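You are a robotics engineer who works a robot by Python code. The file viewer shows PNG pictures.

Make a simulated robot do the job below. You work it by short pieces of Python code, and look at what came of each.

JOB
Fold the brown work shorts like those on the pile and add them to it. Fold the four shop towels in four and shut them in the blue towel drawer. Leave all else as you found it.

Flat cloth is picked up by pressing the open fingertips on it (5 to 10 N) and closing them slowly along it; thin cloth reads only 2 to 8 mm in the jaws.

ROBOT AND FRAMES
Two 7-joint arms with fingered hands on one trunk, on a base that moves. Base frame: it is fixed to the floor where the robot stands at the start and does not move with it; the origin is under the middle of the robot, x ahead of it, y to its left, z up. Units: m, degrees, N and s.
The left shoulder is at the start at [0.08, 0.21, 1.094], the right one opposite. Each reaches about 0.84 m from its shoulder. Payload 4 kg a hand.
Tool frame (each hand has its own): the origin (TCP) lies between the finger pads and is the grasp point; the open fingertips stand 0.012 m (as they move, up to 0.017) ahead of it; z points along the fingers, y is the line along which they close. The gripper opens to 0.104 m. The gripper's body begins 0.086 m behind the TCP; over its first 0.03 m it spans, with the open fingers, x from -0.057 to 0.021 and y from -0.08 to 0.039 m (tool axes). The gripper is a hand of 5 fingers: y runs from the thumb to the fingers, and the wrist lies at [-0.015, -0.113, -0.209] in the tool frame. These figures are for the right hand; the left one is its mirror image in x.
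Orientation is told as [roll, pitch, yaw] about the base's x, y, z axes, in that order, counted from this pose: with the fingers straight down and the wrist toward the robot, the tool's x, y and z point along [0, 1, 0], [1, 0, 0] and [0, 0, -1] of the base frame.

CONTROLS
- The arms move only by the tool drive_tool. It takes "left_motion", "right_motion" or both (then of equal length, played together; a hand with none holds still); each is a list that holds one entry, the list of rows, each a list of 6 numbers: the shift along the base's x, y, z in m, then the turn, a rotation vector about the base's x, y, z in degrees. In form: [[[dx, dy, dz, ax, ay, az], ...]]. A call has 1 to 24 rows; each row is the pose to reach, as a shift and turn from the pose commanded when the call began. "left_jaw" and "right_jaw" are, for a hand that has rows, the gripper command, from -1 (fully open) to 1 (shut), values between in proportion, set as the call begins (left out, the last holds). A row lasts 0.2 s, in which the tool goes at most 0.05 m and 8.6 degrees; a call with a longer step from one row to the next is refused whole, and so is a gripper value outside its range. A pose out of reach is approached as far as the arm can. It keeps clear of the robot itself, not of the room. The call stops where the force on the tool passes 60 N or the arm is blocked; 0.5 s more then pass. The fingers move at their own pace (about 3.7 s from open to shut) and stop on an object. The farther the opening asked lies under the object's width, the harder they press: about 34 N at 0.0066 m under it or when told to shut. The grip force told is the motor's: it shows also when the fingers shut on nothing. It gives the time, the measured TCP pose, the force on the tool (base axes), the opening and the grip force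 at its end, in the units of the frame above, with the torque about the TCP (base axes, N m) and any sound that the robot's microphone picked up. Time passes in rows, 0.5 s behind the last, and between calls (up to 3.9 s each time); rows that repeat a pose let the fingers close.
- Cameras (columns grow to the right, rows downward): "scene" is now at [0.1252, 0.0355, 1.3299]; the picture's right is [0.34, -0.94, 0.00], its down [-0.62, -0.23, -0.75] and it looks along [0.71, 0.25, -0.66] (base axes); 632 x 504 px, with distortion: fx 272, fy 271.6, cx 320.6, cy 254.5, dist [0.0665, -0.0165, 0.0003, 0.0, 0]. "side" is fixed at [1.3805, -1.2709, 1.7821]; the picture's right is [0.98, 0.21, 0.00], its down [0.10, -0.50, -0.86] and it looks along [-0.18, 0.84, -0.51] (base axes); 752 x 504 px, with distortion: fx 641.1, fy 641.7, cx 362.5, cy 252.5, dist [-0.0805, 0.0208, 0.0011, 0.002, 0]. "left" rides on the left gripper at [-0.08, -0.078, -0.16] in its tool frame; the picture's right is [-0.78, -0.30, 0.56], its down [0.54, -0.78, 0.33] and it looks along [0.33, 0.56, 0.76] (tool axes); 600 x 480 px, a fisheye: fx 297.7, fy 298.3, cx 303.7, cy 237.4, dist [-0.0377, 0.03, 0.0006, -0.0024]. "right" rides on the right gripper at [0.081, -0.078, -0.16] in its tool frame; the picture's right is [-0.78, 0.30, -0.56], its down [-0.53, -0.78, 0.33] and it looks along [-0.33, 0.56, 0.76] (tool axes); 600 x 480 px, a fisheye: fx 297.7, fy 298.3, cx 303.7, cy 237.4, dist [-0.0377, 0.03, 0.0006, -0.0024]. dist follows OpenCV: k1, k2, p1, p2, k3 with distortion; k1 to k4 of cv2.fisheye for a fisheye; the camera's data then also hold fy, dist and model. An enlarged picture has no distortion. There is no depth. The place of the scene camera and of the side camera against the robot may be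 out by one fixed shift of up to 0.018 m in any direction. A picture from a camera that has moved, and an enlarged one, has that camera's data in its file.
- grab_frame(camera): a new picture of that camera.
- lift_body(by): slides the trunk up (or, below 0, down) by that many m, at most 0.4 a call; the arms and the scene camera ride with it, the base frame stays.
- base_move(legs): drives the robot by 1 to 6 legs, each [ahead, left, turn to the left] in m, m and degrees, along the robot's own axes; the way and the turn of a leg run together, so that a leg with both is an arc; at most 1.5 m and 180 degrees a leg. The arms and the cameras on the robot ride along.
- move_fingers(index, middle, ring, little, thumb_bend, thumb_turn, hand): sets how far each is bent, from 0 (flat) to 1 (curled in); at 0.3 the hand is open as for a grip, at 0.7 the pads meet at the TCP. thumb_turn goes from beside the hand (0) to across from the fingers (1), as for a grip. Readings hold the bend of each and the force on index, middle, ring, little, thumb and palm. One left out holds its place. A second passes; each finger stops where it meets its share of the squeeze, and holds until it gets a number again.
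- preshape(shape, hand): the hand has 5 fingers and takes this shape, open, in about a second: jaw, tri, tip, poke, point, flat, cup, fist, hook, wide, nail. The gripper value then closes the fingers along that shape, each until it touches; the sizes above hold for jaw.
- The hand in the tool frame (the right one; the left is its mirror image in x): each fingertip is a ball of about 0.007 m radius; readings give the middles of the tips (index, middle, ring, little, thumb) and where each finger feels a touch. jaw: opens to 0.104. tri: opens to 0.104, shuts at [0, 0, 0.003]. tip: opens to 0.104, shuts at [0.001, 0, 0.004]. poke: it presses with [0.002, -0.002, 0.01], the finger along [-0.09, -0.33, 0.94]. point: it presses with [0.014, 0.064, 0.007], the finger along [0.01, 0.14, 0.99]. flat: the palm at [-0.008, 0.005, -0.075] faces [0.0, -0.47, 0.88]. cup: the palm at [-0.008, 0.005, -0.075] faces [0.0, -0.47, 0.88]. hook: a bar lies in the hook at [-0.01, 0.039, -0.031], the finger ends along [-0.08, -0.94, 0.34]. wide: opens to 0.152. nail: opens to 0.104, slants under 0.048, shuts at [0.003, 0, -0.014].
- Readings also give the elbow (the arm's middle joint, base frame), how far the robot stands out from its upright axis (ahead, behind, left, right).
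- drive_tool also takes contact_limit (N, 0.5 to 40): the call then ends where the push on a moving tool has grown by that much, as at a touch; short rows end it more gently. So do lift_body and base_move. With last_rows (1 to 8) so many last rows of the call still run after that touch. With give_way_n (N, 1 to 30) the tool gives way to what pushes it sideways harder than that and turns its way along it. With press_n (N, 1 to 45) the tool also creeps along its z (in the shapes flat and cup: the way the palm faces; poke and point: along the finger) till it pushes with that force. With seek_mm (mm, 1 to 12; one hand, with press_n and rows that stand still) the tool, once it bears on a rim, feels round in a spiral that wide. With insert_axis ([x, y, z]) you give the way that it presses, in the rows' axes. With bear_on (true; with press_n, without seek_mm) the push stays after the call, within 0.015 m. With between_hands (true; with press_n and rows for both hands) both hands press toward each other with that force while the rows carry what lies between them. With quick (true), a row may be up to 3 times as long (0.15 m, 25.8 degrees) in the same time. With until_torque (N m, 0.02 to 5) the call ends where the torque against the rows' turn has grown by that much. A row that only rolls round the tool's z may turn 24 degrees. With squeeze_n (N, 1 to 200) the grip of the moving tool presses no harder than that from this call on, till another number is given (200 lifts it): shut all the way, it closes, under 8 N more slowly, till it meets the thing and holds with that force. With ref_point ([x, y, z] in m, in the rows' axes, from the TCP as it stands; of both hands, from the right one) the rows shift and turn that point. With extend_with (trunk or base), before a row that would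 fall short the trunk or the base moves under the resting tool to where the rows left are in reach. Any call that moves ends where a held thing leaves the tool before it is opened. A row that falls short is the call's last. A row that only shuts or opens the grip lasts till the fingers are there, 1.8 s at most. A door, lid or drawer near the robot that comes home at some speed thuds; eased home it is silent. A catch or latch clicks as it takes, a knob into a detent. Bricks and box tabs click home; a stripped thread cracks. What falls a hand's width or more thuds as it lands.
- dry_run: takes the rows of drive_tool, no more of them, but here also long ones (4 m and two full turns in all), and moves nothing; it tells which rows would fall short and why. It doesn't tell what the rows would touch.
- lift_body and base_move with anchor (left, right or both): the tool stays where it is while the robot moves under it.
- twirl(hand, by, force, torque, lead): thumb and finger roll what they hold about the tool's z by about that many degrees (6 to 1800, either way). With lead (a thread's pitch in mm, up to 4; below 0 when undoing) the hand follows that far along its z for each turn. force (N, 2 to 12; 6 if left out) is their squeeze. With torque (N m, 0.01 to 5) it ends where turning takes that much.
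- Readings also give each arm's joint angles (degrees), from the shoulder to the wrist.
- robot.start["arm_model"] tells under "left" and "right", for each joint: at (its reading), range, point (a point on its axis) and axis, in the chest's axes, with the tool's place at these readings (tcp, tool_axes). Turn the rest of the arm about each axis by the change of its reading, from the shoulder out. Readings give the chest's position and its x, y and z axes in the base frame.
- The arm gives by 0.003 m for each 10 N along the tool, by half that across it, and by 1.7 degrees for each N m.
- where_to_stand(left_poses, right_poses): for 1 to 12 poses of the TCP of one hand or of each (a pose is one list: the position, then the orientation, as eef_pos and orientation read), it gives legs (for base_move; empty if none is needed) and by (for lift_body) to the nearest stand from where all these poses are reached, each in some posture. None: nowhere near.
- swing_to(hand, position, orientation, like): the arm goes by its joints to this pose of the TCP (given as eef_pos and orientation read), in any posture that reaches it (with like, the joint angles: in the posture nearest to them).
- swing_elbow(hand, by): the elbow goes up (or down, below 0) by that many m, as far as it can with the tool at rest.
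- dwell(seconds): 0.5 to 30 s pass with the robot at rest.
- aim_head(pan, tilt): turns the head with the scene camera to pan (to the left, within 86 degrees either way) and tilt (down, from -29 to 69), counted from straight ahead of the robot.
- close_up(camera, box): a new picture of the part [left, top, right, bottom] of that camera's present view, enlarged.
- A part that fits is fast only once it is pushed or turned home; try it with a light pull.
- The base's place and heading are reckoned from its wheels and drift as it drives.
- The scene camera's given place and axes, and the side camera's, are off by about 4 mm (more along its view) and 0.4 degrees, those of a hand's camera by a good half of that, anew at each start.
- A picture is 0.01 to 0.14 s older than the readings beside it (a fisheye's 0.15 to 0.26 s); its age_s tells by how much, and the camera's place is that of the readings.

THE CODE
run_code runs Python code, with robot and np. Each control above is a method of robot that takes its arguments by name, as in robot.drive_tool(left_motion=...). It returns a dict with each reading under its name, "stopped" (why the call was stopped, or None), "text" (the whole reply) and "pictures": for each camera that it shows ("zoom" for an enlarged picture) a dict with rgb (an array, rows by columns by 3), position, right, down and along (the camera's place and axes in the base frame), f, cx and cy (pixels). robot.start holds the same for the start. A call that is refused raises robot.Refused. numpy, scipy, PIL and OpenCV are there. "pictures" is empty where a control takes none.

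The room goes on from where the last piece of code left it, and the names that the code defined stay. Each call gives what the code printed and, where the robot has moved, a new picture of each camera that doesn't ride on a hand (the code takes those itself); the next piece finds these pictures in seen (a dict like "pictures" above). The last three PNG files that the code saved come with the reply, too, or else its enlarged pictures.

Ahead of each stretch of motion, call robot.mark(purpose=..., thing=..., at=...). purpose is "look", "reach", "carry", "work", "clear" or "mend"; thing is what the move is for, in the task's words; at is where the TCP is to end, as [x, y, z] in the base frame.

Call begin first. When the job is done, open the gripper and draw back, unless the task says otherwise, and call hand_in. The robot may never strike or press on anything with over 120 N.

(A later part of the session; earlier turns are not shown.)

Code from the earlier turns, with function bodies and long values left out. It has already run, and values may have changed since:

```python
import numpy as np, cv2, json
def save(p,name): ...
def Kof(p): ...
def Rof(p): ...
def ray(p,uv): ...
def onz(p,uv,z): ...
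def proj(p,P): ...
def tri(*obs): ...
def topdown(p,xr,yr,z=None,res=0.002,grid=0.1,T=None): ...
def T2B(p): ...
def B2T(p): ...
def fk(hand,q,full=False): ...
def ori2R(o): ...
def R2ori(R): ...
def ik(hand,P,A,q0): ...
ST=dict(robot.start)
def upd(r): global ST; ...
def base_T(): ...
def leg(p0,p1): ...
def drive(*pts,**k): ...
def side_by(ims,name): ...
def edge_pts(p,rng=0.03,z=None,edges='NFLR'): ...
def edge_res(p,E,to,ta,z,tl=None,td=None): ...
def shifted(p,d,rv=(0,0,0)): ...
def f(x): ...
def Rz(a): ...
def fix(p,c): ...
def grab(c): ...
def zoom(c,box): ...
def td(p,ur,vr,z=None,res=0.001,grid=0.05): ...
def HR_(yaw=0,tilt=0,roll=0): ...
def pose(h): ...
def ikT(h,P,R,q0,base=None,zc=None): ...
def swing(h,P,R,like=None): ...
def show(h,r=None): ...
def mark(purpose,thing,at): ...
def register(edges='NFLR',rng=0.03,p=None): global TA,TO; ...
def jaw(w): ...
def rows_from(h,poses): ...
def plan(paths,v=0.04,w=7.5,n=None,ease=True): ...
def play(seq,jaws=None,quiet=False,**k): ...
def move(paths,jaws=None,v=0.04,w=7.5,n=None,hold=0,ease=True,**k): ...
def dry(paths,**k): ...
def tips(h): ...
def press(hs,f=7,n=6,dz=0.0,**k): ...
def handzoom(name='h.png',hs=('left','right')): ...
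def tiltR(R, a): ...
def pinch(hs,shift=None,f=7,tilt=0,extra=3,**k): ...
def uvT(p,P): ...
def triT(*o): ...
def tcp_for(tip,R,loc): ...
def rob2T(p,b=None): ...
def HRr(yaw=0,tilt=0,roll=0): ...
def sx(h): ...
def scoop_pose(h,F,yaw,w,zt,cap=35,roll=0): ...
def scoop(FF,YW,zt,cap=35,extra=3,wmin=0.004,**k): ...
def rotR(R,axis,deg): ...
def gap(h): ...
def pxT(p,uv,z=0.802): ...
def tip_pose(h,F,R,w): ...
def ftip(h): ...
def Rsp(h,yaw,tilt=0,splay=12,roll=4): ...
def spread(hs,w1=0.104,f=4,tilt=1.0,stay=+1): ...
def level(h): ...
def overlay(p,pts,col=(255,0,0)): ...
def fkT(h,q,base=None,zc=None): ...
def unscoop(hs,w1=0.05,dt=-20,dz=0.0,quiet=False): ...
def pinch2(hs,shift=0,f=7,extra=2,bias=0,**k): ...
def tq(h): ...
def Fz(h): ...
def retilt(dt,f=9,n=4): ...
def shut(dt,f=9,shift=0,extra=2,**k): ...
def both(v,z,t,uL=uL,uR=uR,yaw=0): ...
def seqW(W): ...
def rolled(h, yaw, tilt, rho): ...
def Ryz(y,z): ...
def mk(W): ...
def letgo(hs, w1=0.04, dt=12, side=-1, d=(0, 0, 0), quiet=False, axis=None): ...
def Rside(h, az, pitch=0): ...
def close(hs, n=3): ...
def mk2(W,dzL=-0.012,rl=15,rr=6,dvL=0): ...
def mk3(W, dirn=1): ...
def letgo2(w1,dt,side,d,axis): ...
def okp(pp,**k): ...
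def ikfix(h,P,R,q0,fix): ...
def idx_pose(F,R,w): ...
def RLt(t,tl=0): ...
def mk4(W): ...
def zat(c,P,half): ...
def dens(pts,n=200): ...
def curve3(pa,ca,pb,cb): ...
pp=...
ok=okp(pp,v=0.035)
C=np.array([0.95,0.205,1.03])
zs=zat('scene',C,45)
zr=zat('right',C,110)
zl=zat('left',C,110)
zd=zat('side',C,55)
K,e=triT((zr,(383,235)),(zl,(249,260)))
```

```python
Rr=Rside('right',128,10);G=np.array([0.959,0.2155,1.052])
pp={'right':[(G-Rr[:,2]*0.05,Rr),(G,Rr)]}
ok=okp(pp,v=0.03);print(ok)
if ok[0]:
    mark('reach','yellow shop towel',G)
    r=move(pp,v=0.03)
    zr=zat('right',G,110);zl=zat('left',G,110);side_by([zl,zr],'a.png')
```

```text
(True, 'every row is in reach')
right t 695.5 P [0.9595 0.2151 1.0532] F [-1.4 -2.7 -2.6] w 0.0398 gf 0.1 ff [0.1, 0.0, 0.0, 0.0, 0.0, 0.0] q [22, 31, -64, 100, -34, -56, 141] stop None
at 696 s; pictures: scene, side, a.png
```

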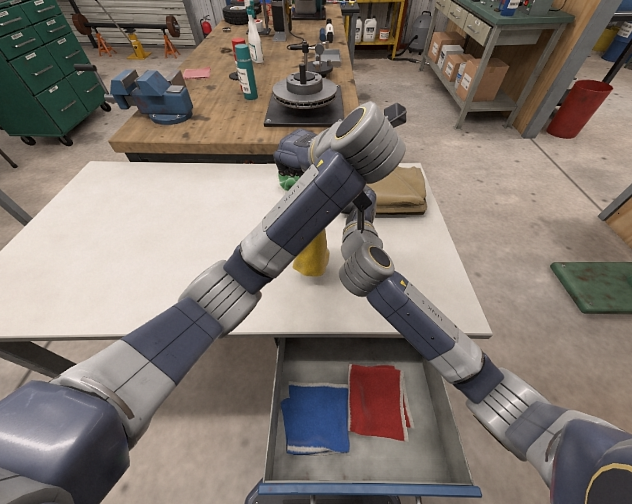

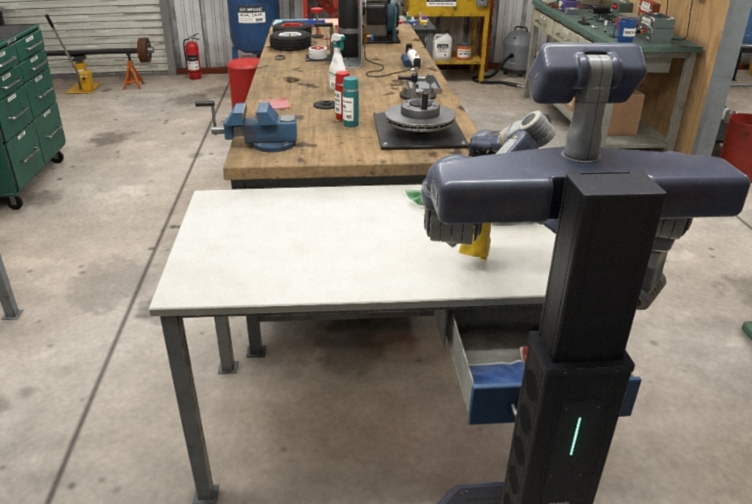

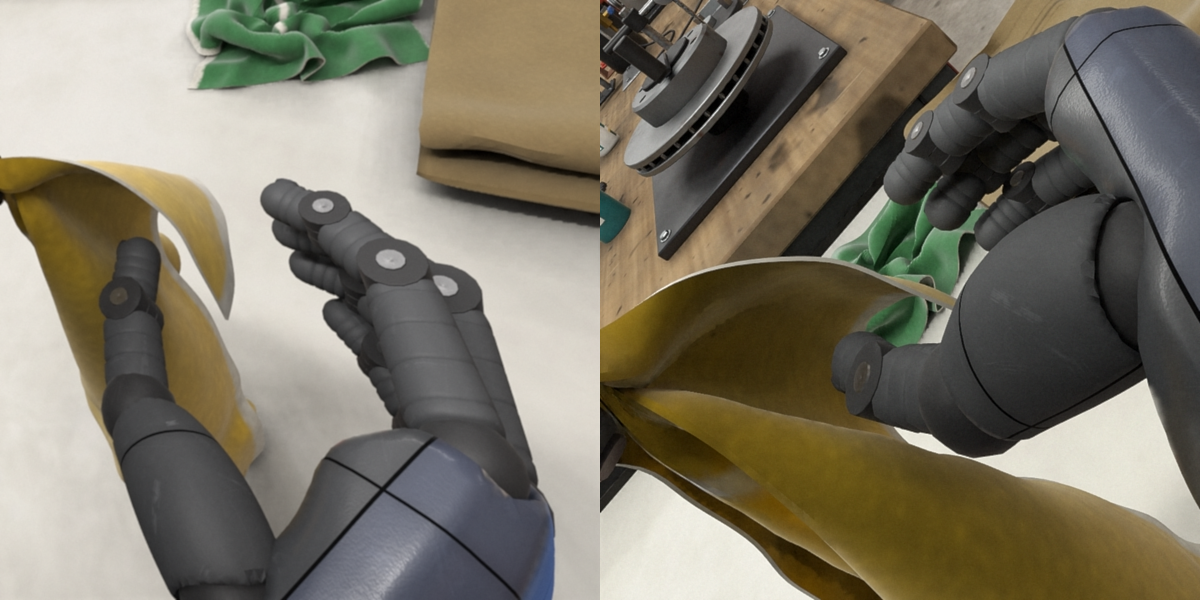

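```python
r=close(['right'])
pp={'left':[((0.86,0.18,1.14),rolled('left',30,20,15)),((0.80,0.15,1.12),rolled('left',0,15,30)),((0.78,0.12,1.03),Ryz((-0.35,1,0),(0.7,0.25,-0.65))),((0.80,0.11,0.95),Rside('left',35,20))],
    'right':[((0.962,0.216,1.055),Rside('right',128,10)),((0.975,0.22,1.08),Rside('right',138,22)),((0.99,0.225,1.13),Ryz((0.5,0.87,0),(-0.62,0.42,-0.65))),((0.995,0.225,1.17),rolled('right',-15,15,35))]}
ok=okp(pp,v=0.035);print(ok)
zr=zat('right',G,110);zl=zat('left',G,110);side_by([zl,zr],'a.png')
```

```text
right t 698.5 P [0.9591 0.2147 1.0535] F [-2.1 -2.9 -1.8] w 0.0 gf 33.8 ff [0.0, 0.0, 0.1, 0.0, 0.1, 0.0] q [23, 30, -64, 100, -35, -56, 141] stop None
right (0.007, 0.0061)
(True, 'every row is in reach')
at 700 s; pictures: scene, side, a.png
```

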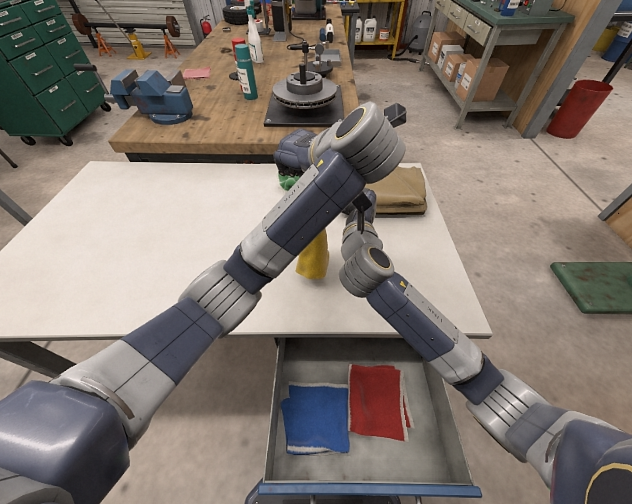

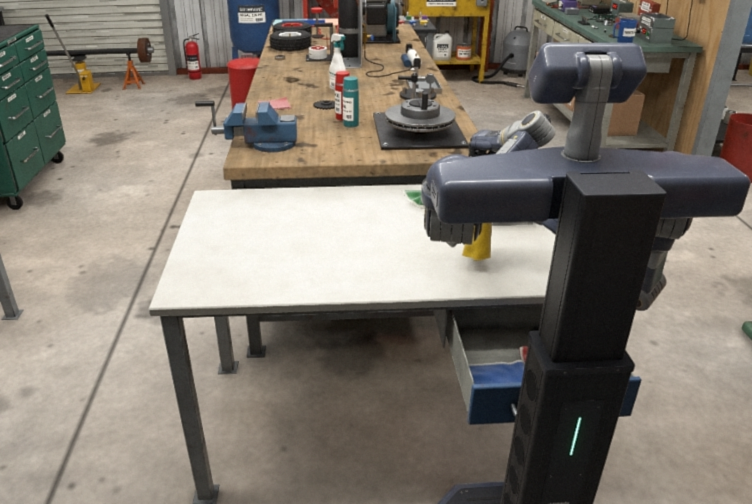

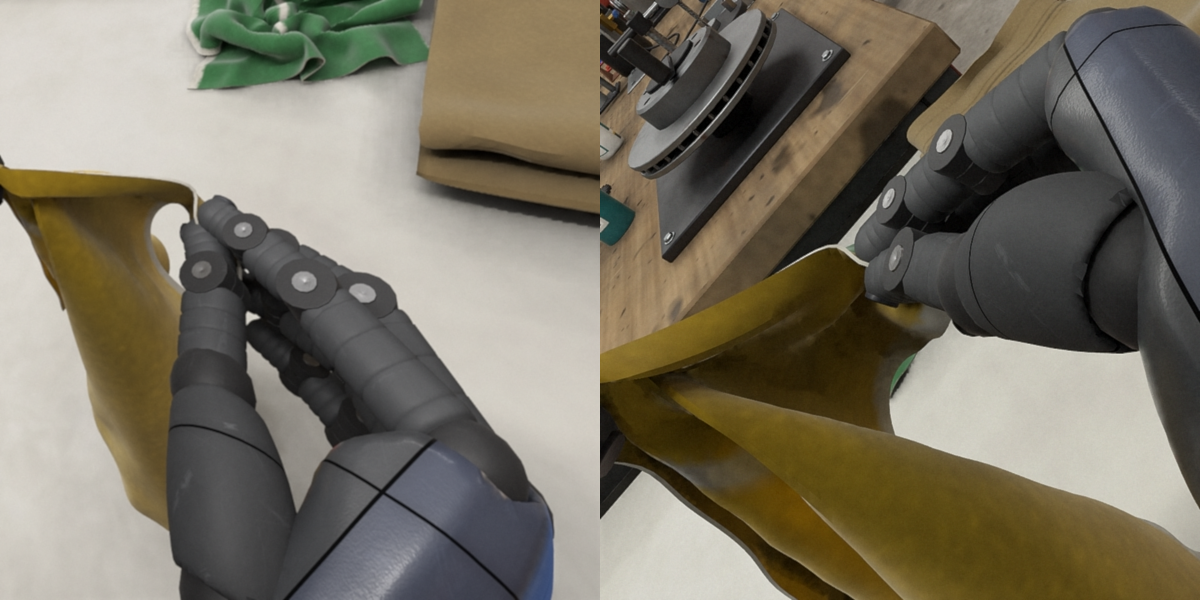

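```python
seq=plan(pp,v=0.035)
P,R=pose('left');Pr,Rr_=pose('right')
seq['left']=[(P,R)]*2+seq['left'];seq['right']=[(Pr,Rr_)]*2+seq['right']
mark('reach','yellow shop towel',pp['left'][-1][0])
r=play(seq,{'left':0.03})
if not r['stopped']: upd(robot.preshape(shape='jaw',hand='left'))
```

```text
left t 704.8 P [0.8001 0.11   0.9508] F [-0.2  2.1 -1.8] w 0.0296 gf 0.1 ff [0.1, 0.0, 0.0, 0.0, 0.0, 0.1] q [12, -10, -6, 113, 37, -36, 39] stop None
right t 704.8 P [0.9947 0.2249 1.169 ] F [-1.1 -1.4 -0.1] w 0.0 gf 34.0 ff [0.0, 0.1, 0.1, 0.0, 0.0, 0.0] q [31, 76, -57, 96, 40, -73, 74] stop None
at 707 s; pictures: scene, side
```

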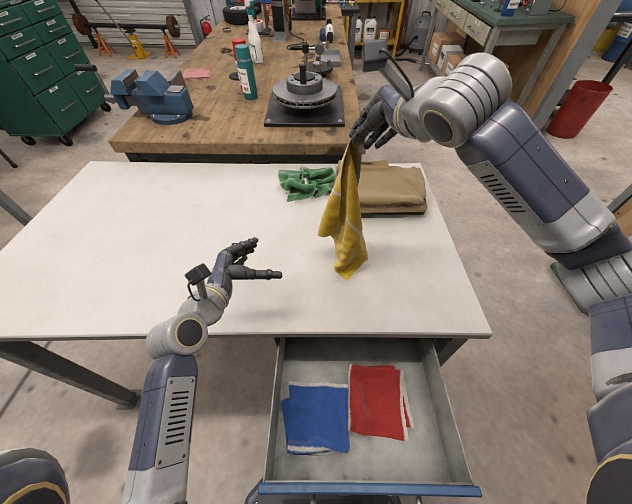

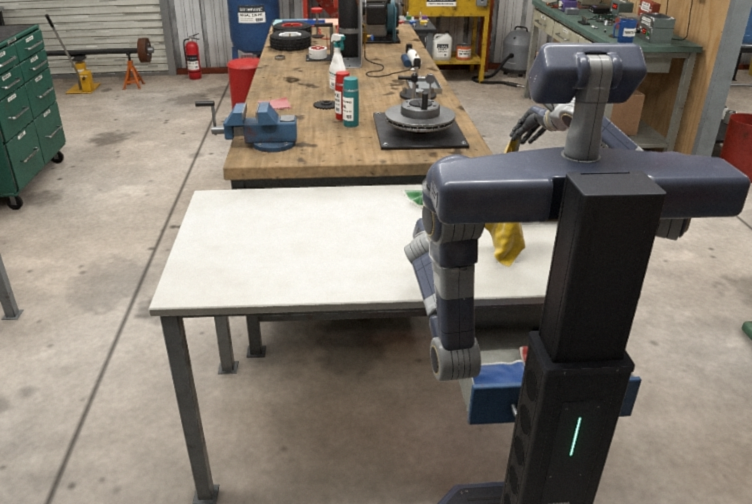

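```python
C=np.array([0.97,0.22,0.97])
zs=zat('scene',C,85);zr=grab('right');zl=grab('left');zd=zat('side',C,90)
side_by([zl,zr],'a.png');side_by([zs,zd],'b.png')
```

```text
at 707 s; pictures: a.png, b.png
```

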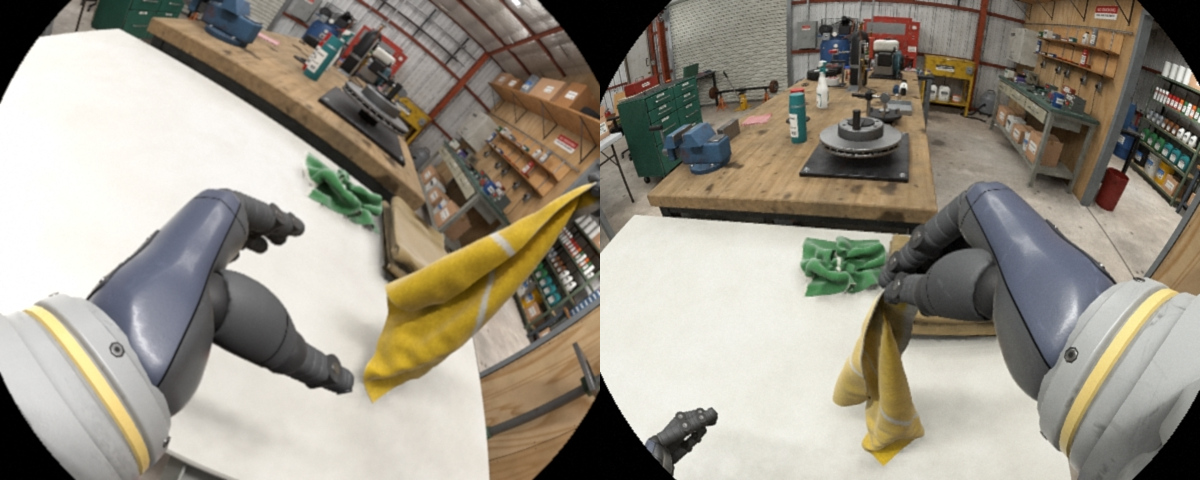

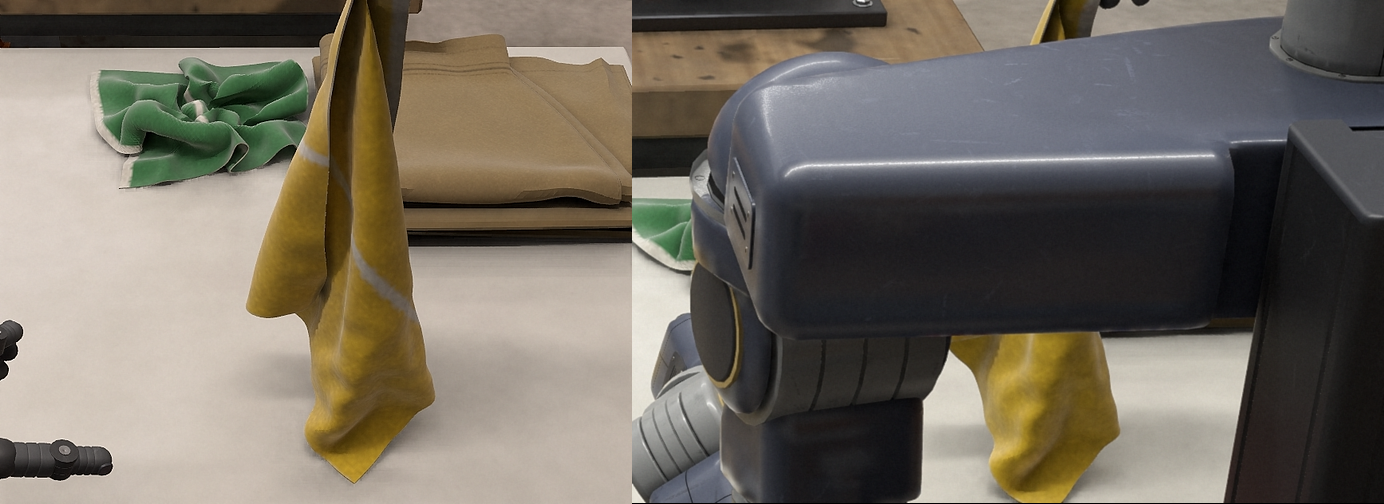

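```python
C=np.array([0.945,0.21,0.92])
zs=zat('scene',C,35);zr=zat('right',C,55);zl=zat('left',C,85);zd=zat('side',C,40)
side_by([zl,zr],'a.png');side_by([zs,zd],'b.png')
```

```text
at 707 s; pictures: a.png, b.png
```

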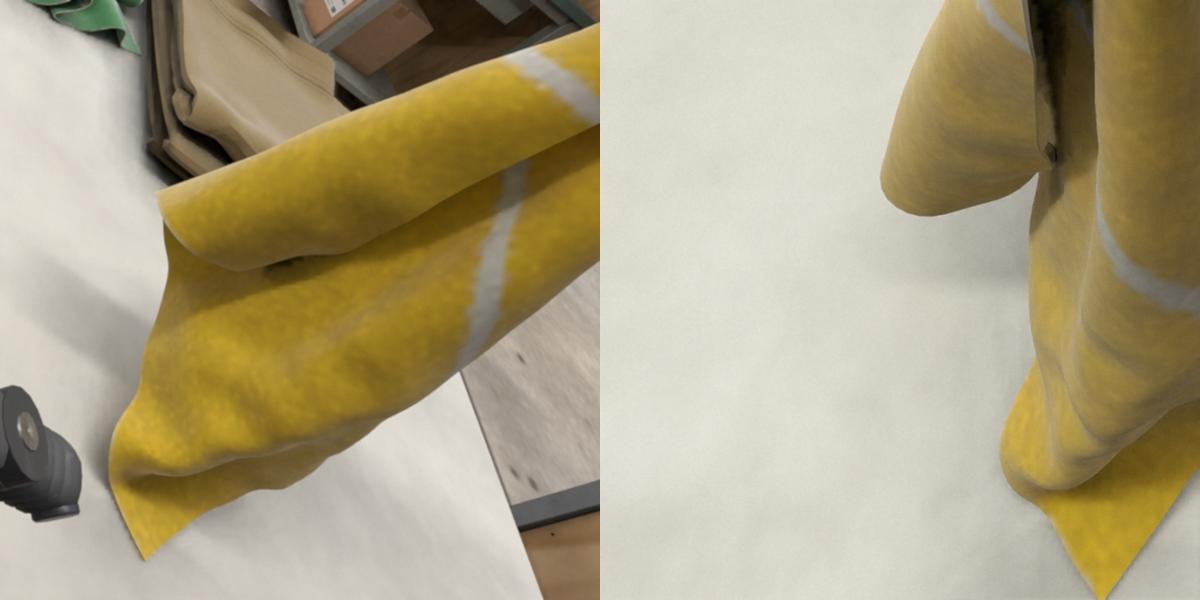

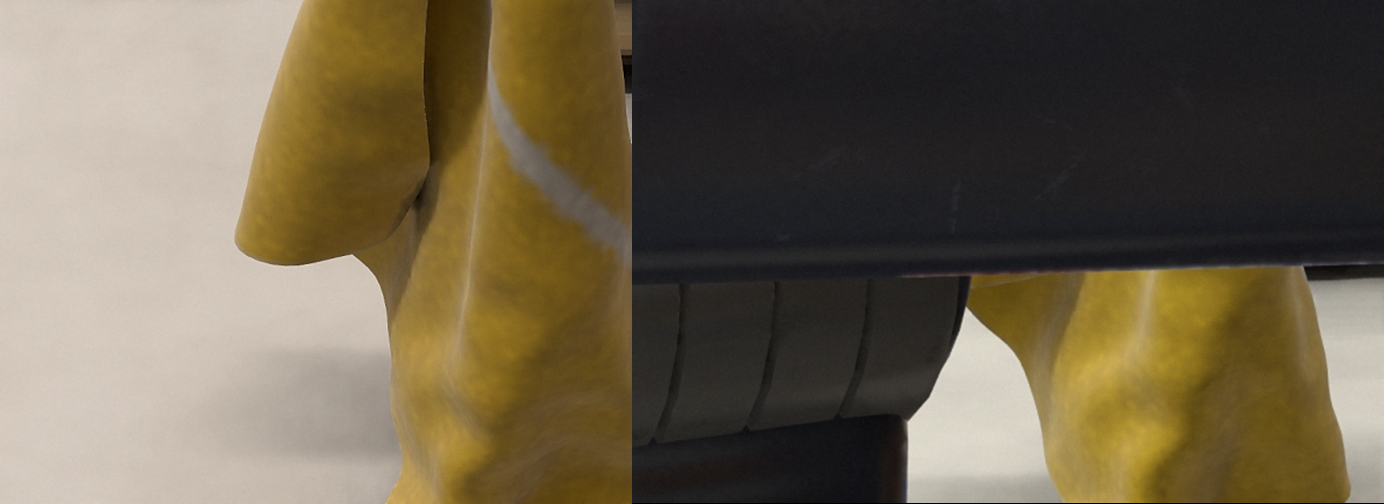

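```python
C=np.array([0.97,0.21,1.0])
zs=zat('scene',C,62);zr=zat('right',C,80);zl=zat('left',C,130)
side_by([zl,zr],'a.png');side_by([zs],'b.png')
for z in (zl,zr,zs): print(np.round(B2T(np.array(z['position'])),3))
```

```text
[ 0.744 -0.025  1.081]
[0.987 0.101 1.32 ]
[ 0.93  -0.276  1.43 ]
at 707 s; pictures: a.png, b.png
```

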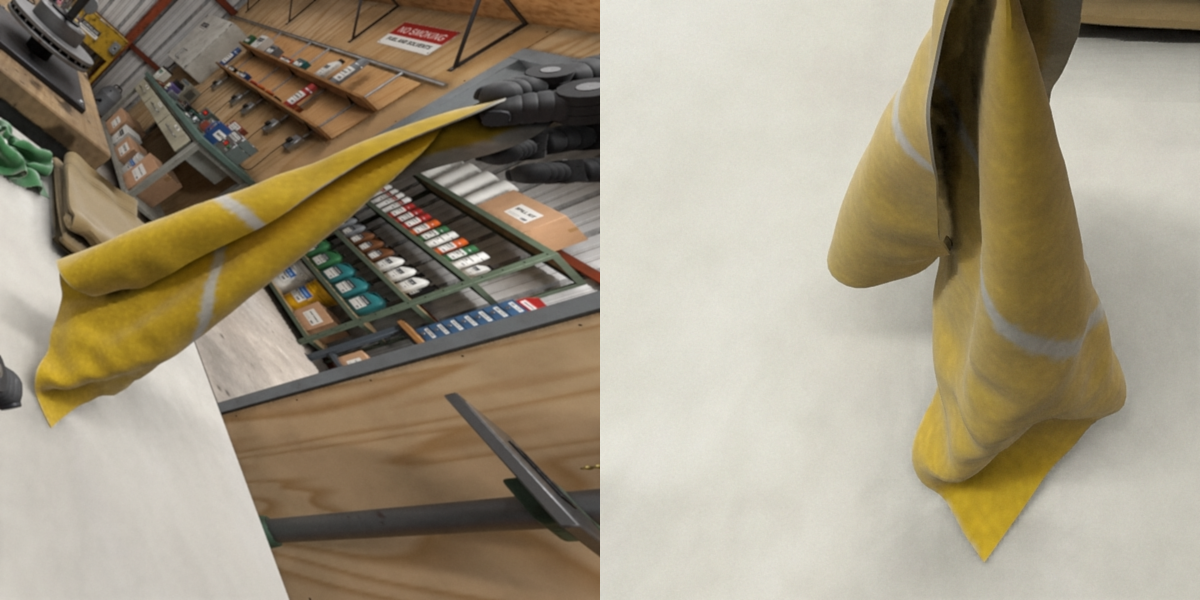

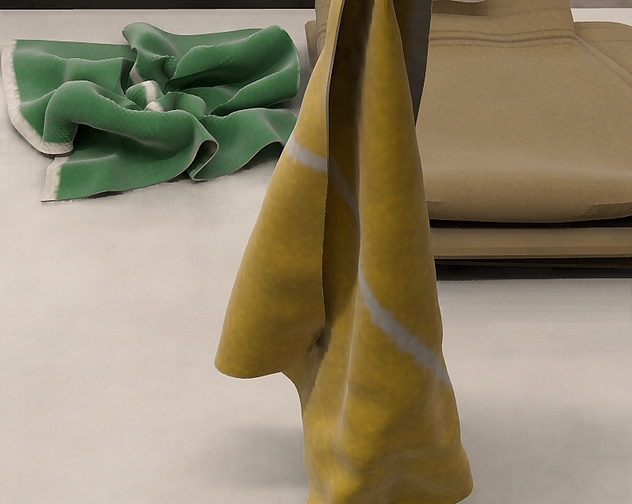

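```python
eL=[(500,101),(430,133),(370,157),(320,190),(262,224),(215,248),(165,276),(135,287),(105,294)]
eS=[(345,0),(335,50),(328,100),(328,170),(324,250),(323,300),(326,325),(320,343)]
print('top edge');curve3(zs,eS,zl,eL)
print('side edge');curve3(zs,[(320,343),(303,362),(283,372),(250,378),(225,375),(215,366)],zl,[(135,287),(108,293),(88,297),(72,289),(62,275),(59,262)])
print('side edge');curve3(zs,[(320,343),(303,362),(283,372),(250,378),(225,375),(215,366)],zr,[(350,243),(335,260),(300,278),(260,288),(238,282),(228,265)])
print('stripe front');curve3(zs,[(361,280),(370,303),(390,325),(415,350),(440,375)],zr,[(380,260),(385,300),(405,330),(440,347),(475,350),(492,325)])
print('stripe front');curve3(zs,[(357,215),(360,250),(361,280),(370,303),(390,325)],zl,[(220,250),(215,275),(208,300),(203,325),(197,338)])
print('tip',triT((zr,(385,561)),(zl,(53,427))))
```

```text
top edge
(345, 0) [403. 144.] [0.9748 0.2168 1.1265] 0.0
(335, 50) [355. 167.] [0.9721 0.2165 1.1041] 0.0
(328, 100) [320. 190.] [0.9701 0.2119 1.0833] 0.0
(328, 170) [262. 224.] [0.9719 0.2125 1.0467] 0.0
(324, 250) [197. 258.] [0.9727 0.2153 0.9981] 0.0002
(323, 300) [162. 277.] [0.9737 0.2164 0.9659] 0.0002
(326, 325) [137. 286.] [0.977  0.2253 0.9399] 0.0001
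(320, 343) [122. 290.] [0.9746 0.2275 0.9255] 0.0002
side edge
(320, 343) [121. 290.] [0.9748 0.2287 0.9239] 0.0
(303, 362) [106. 293.] [0.9664 0.2253 0.9136] 0.0
(283, 372) [101. 294.] [0.9558 0.2155 0.9164] 0.0
(250, 378) [106. 293.] [0.9386 0.1941 0.9346] 0.0
(225, 375) [120. 290.] [0.9265 0.1759 0.956 ] 0.0
(215, 366) [135. 287.] [0.9221 0.1668 0.9713] 0.0001
side edge
(320, 343) [350. 243.] [0.9747 0.2384 0.9145] 0.001
(303, 362) [334. 261.] [0.967  0.2349 0.9038] 0.0
(283, 372) [308. 274.] [0.9565 0.2301 0.9012] 0.0
(250, 378) [265. 287.] [0.9391 0.2236 0.9036] 0.0
(225, 375) [236. 279.] [0.9261 0.2261 0.9033] 0.0
(215, 366) [228. 265.] [0.9213 0.2308 0.905 ] 0.0005
stripe front
(361, 280) [383. 285.] [0.9891 0.1991 0.9943] 0.0
(370, 303) [394. 313.] [0.9935 0.1937 0.985 ] 0.0
(390, 325) [420. 337.] [1.0034 0.1898 0.9746] 0.0
(415, 350) [454. 348.] [1.017  0.1918 0.9561] 0.0001
(440, 375) [491. 327.] [1.0345 0.2085 0.9212] 0.0
stripe front
(357, 215) [220. 250.] [0.9878 0.2261 1.0102] 0.0001
(360, 250) [216. 269.] [0.989  0.2124 1.0008] 0.0
(361, 280) [212. 285.] [0.9893 0.2008 0.9928] 0.0
(370, 303) [208. 299.] [0.9937 0.1947 0.9841] 0.0
(390, 325) [205. 315.] [1.0037 0.1915 0.973 ] 0.0
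tip (array([1.001 , 0.1489, 0.8021]), array([0.0017, 0.0017]))
at 707 s; pictures: none, as the robot has not moved
```

```python
Rl=Rside('left',72,12)
w=0.03
Th=np.array([0.9795,0.234,1.045])
G=Th-Rl@[0,-(w/2+0.0075),0.003]
pre=G-np.array([0,0.05,-0.005])
pp={'left':[((0.88,0.14,1.0),Rside('left',55,16)),(pre,Rl),(G,Rl)]}
print(G,okp(pp,v=0.03))
q=np.array(ST['left_joint angles'])
for P,R in pp['left']+[(G+[-0.01,0,-0.12],Rl)]:
    o=ikT('left',P,R,q);q=o[0];print(o)
print('cam',G+Rl@[-0.08,-0.078,-0.16],'wrist',G+Rl@[0.015,-0.113,-0.209])
Pr,Rr=pose('right');print('R cam',Pr+Rr@[0.08,-0.078,-0.16],'wrist',Pr+Rr@[-0.015,-0.113,-0.209],'thumbbase',Pr+Rr@[0,-0.06,-0.09],'little',Pr+Rr@[-0.058,0.02,-0.03]);print(B2T(np.array(ST['right_elbow'])))
```

```text
[0.9572 0.2382 1.0456] (True, 'every row is in reach')
(array([ -9.,   2., -22., 110., -47., -49., 125.]), np.float64(0.0), np.float64(0.0), array([ 0.71, -0.32,  0.91]))
(array([-29.,  30., -23.,  85., -62., -80., 147.]), np.float64(0.0), np.float64(0.0), array([ 0.78, -0.2 ,  0.94]))
(array([-27.,  36., -22.,  75., -60., -74., 150.]), np.float64(0.0), np.float64(0.0), array([ 0.79, -0.17,  0.96]))
(array([-26.,  29., -24.,  62., -69., -67., 170.]), np.float64(0.0), np.float64(0.0), array([ 0.77, -0.2 ,  0.94]))
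cam [0.9882 0.081  1.1571] wrist [1.0005 0.0058 1.0744]
R cam [0.9877 0.1009 1.3195] wrist [1.0819 0.0438 1.2965] thumbbase [1.024  0.1369 1.2245] little [1.0628 0.2286 1.1658]
[ 1.301  -0.0791  1.13  ]
at 707 s; pictures: scene, side
```

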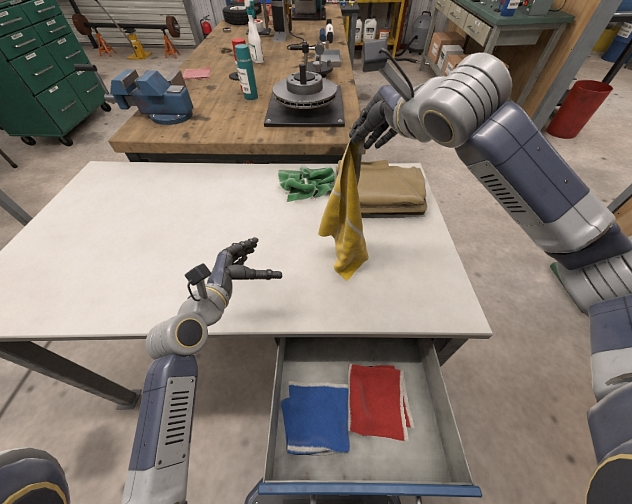

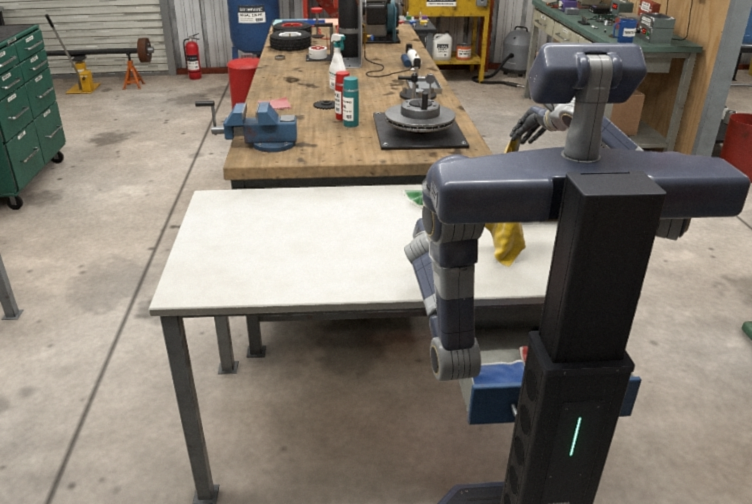

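```python
w=0.036
Rl=Rside('left',70,15)
G=Th-Rl@[0,-(w/2+0.0075),0.003]
pre=G-np.array([0,0.05,-0.005])
mark('reach','yellow shop towel',G)
r=move({'left':[((0.88,0.14,1.0),Rside('left',55,18)),(pre,Rl),(G-[0,0.025,0],Rl),(G,Rl)]},{'left':w},v=0.02)
C=np.array([0.97,0.22,1.02])
zs=zat('scene',C,50);zr=zat('right',C,70);zl=zat('left',C,110)
side_by([zl,zr],'a.png');side_by([zs],'b.png');print(tips('left'))
```

```text
left t 710.2 P [0.9548 0.2404 1.0459] F [ 0.9  1.8 -1.7] w 0.0354 gf 0.1 ff [0.0, 0.0, 0.0, 0.0, 0.1, 0.1] q [-16, 40, -39, 78, -48, -79, 148] stop None
[[0.934  0.2541 1.0505]
 [0.9315 0.25   1.0346]
 [0.9287 0.2432 1.0189]
 [0.9205 0.2289 1.0086]
 [0.98   0.2347 1.0453]]
at 712 s; pictures: scene, side, a.png, b.png
```

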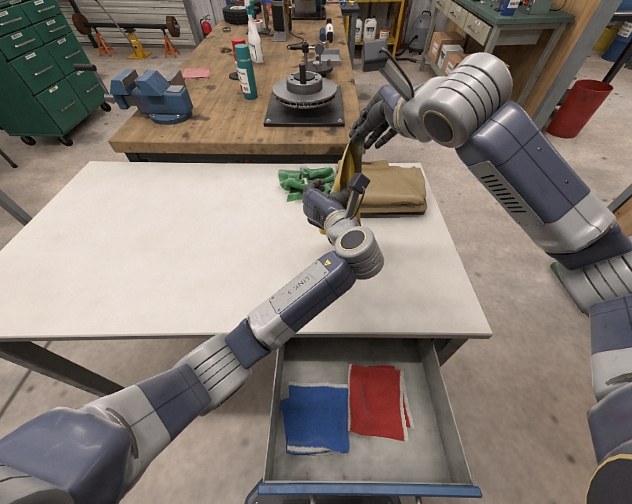

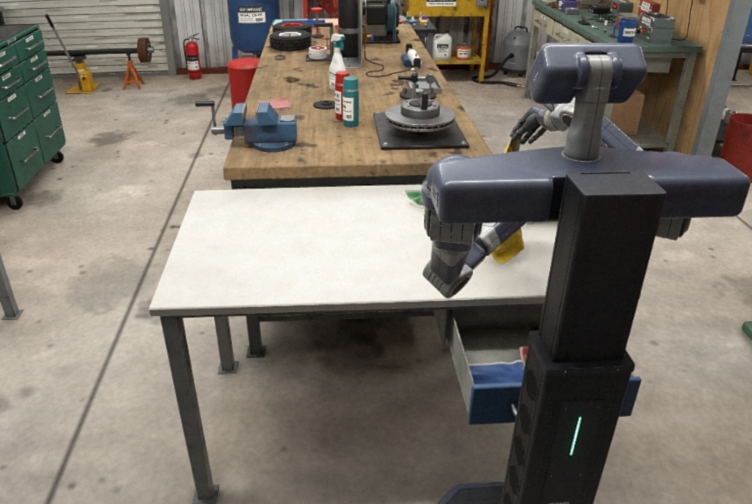

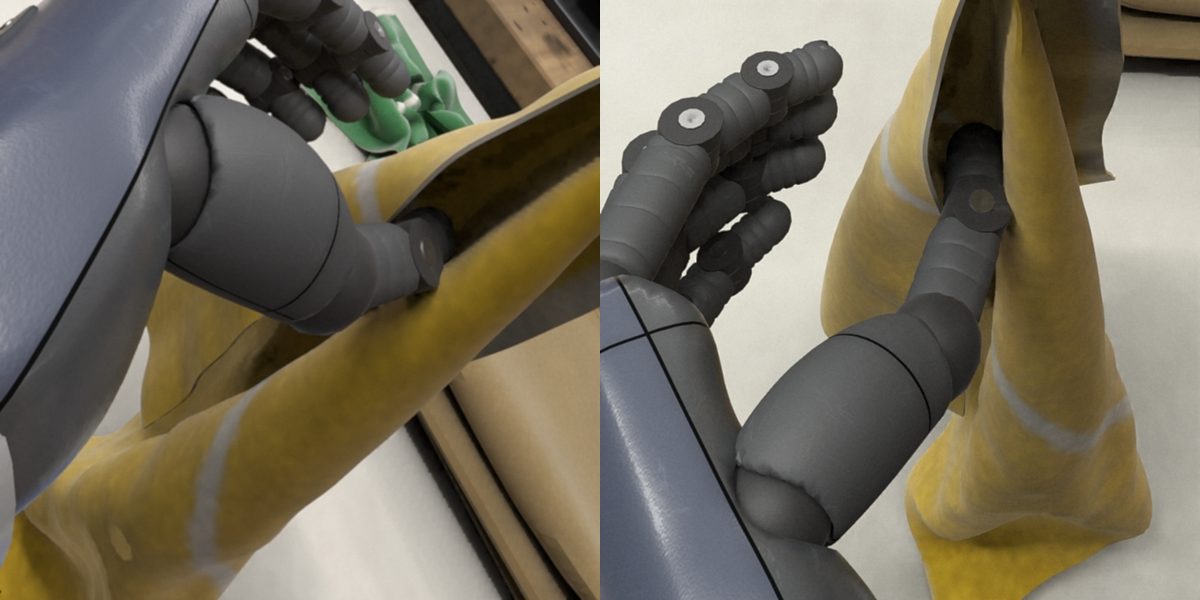

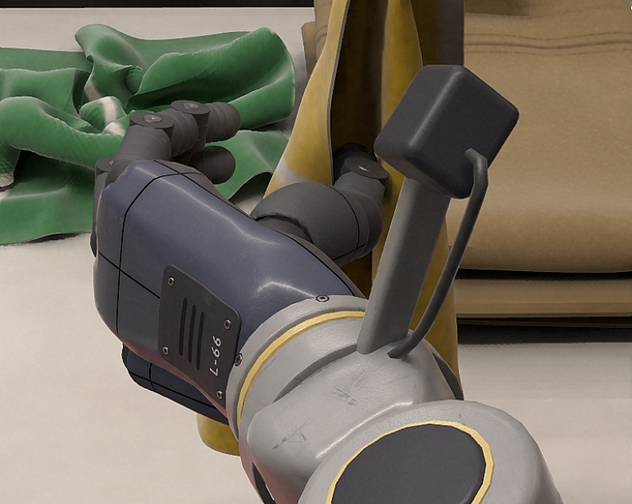

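```python
C=np.array([0.965,0.21,0.92])
zr=zat('right',C,40);zl=zat('left',C,70)
side_by([zl,zr],'a.png')
```

```text
at 712 s; pictures: a.png
```

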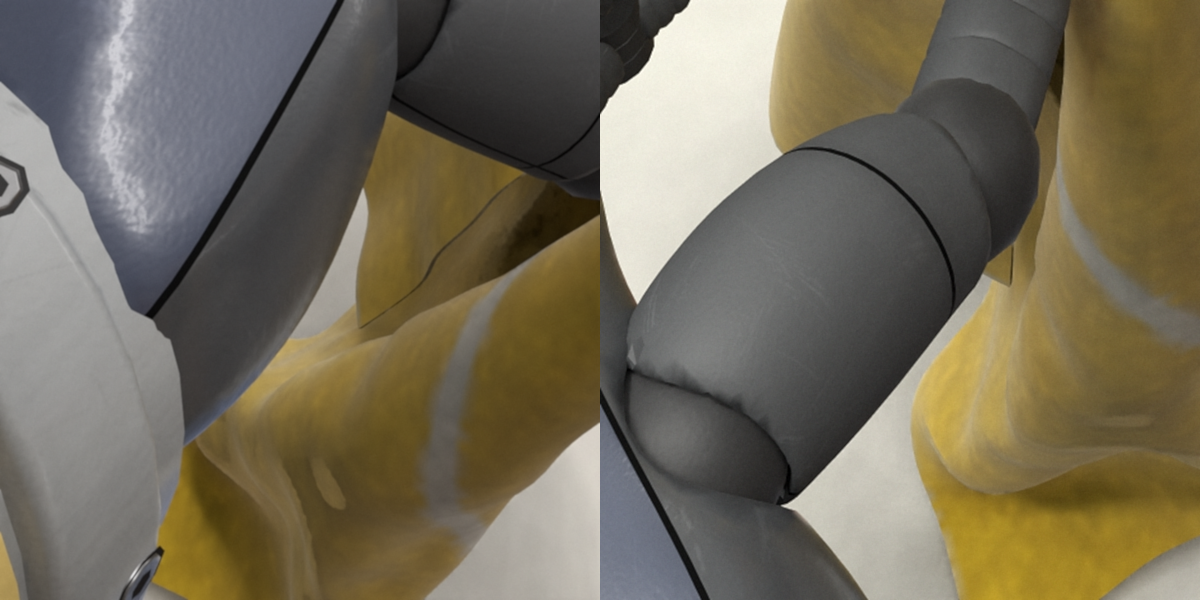

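```python
K,e=triT((zr,(410,286)),(zl,(360,329)));print(K,e)
curve3(zr,[(412,265),(413,247)],zl,[(360,329),(395,305),(425,280),(440,250),(475,218),(520,178)])
curve3(zr,[(397,280),(384,274)],zl,[(360,329),(357,290),(360,250),(367,210),(363,190)])
```

```text
[0.9821 0.215  0.8938] [0.001 0.001]
(412, 265) [422. 283.] [0.9821 0.2012 0.9575] 0.0
(413, 247) [426. 279.] [0.9819 0.2058 0.9513] 0.0
(397, 280) [358. 308.] [0.9783 0.2152 0.8969] 0.0
(384, 274) [357. 296.] [0.9755 0.216  0.8973] 0.0
at 712 s; pictures: none, as the robot has not moved
```

```python
def thp(T,R,w): return np.array(T)-R@[0,-(w/2+0.0075),0.003],R
w=0.036
pp={'left':[thp((0.974,0.234,1.0),Rside('left',68,17),w),thp((0.967,0.233,0.955),Rside('left',65,20),w),thp((0.962,0.232,0.917),Rside('left',62,22),w)]}
ok=okp(pp,v=0.02);print(ok)
if ok[0]:
    mark('reach','yellow shop towel',pp['left'][-1][0])
    r=move(pp,v=0.02)
    C=np.array([0.95,0.22,0.92])
    zr=zat('right',C,50);zl=zat('left',C,100);zs=zat('scene',C,35)
    side_by([zl,zr],'a.png');side_by([zs],'b.png');print(tips('left'))
```

```text
(True, 'every row is in reach')
left t 714.2 P [0.9379 0.2404 0.9181] F [ 0.5  1.7 -1.4] w 0.0354 gf 0.0 ff [0.0, 0.1, 0.0, 0.0, 0.0, 0.0] q [-7, 28, -42, 73, -49, -61, 151] stop None
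[[0.9195 0.2574 0.9218]
 [0.9157 0.2519 0.9065]
 [0.9112 0.244  0.8918]
 [0.9006 0.2299 0.8835]
 [0.9621 0.2312 0.9174]]
at 714 s; pictures: scene, side, a.png, b.png
```

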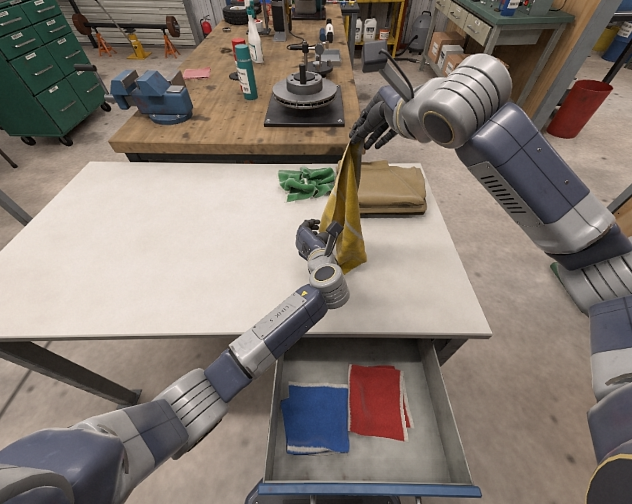

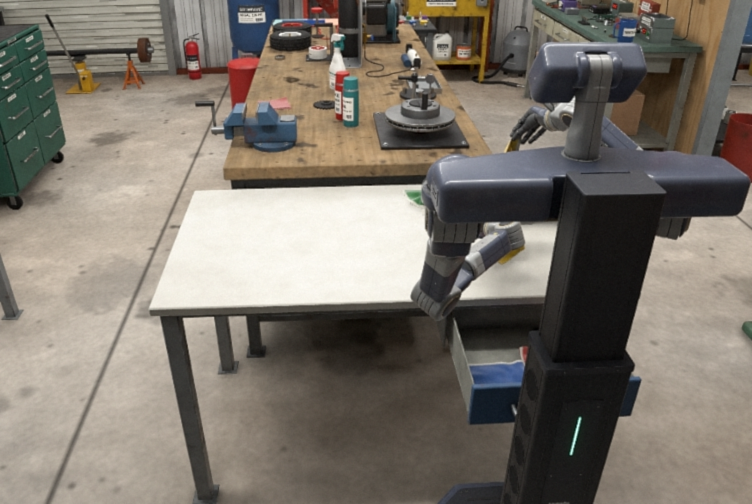

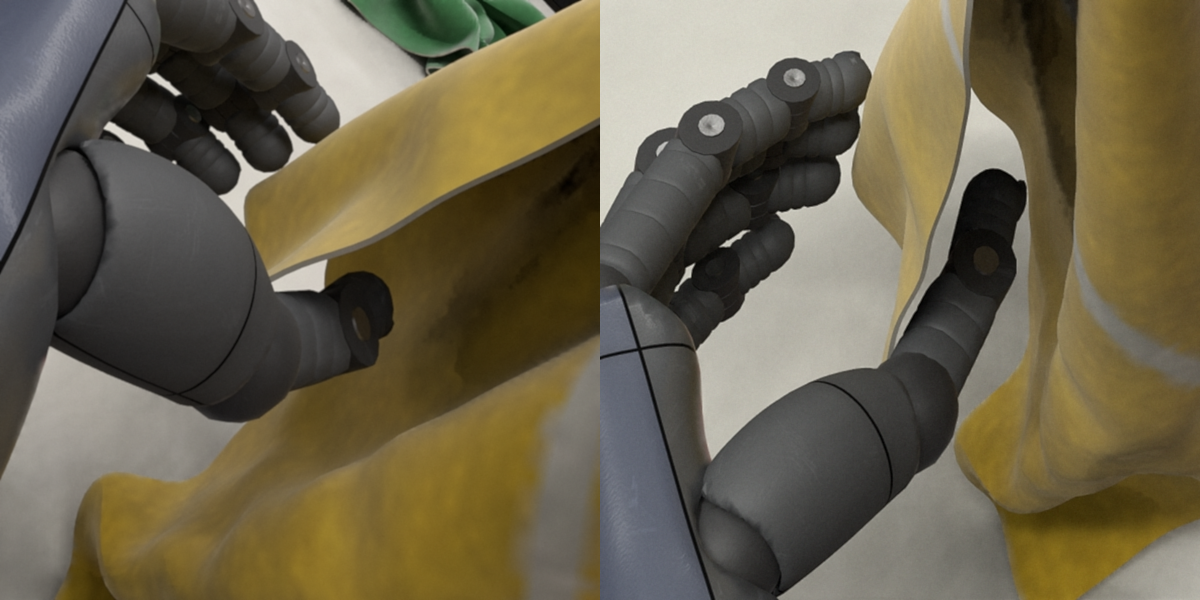

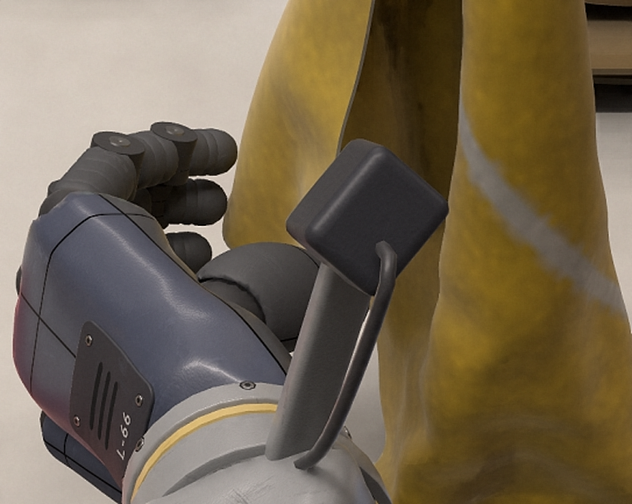

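```python
curve3(zl,[(272,278),(330,256),(420,212),(520,160)],zr,[(280,372),(283,362),(305,310),(328,250),(350,190),(368,100),(370,0)])
curve3(zr,[(295,300),(302,250),(280,225),(258,195)],zl,[(272,285),(255,250),(245,222),(246,198),(255,186)])
```

```text
(272, 278) [328. 249.] [0.9467 0.2261 0.9033] 0.0
(330, 256) [349. 192.] [0.9514 0.2363 0.9138] 0.0005
(420, 212) [348. 196.] [0.9556 0.2209 0.9571] 0.001
(520, 160) [350. 191.] [0.9587 0.2119 0.9873] 0.0011
(295, 300) [259. 259.] [0.9427 0.2083 0.9251] 0.0
(302, 250) [257. 254.] [0.9401 0.2248 0.906 ] 0.0
(280, 225) [247. 227.] [0.9326 0.2319 0.901 ] 0.0
(258, 195) [252. 190.] [0.9259 0.2374 0.9054] 0.0
at 714 s; pictures: none, as the robot has not moved
```

```python
for uv,z in [((283,362),0.895),((302,250),0.898),((255,190),0.903),((305,310),0.92),((328,250),0.95),((350,190),0.985)]: print(uv,np.round(pxT(zr,uv,z),4),np.round(uvT(zl,pxT(zr,uv,z))))
curve3(zs,[(342,150),(352,105),(365,60),(374,10)],zl,[(272,278),(330,256),(420,212),(520,160),(598,120)])
curve3(zs,[(342,150),(352,105),(365,60),(374,10)],zr,[(283,362),(305,310),(328,250),(350,190),(368,100),(370,0)])
```

```text
(283, 362) [0.9388 0.2029 0.895 ] [173. 316.]
(302, 250) [0.9392 0.2272 0.898 ] [246. 261.]
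(255, 190) [0.9244 0.2393 0.903 ] [249. 187.]
(305, 310) [0.9449 0.2077 0.92  ] [253. 280.]
(328, 250) [0.9512 0.2119 0.95  ] [359. 227.]
(350, 190) [0.9574 0.2131 0.985 ] [504. 153.]
(342, 150) [417. 214.] [0.958  0.2565 0.9271] 0.0
(352, 105) [459. 192.] [0.9614 0.2737 0.9293] 0.0
(365, 60) [525. 157.] [0.9637 0.2578 0.9612] 0.0
(374, 10) [551. 144.] [0.968  0.2944 0.9487] 0.0
(342, 150) [344. 205.] [0.9554 0.2163 0.9655] 0.0005
(352, 105) [347. 198.] [0.9575 0.2107 0.9871] 0.0003
(365, 60) [348. 195.] [0.9598 0.2041 1.0087] 0.0005
(374, 10) [344. 207.] [0.9613 0.1937 1.034 ] 0.0001
at 714 s; pictures: none, as the robot has not moved
```

```python
P,R=pose('left');G=np.array([0.941,0.2255,0.917])
mark('reach','yellow shop towel',G)
r=play({'left':[(P+(G-P)*min(1,(i+1)/3),R) for i in range(8)]},{'left':0});print(gap('left'))
C=np.array([0.95,0.22,0.92])
zr=zat('right',C,50);zl=zat('left',C,100);side_by([zl,zr],'a.png')
```

```text
left t 716.5 P [0.9413 0.2259 0.9173] F [-0.6  3.4 -2.2] w 0.0 gf 33.8 ff [0.0, 0.0, 0.0, 0.0, 0.0, 0.1] q [-7, 26, -42, 76, -50, -63, 151] stop None
(0.0098, 0.0091)
at 717 s; pictures: scene, side, a.png
```

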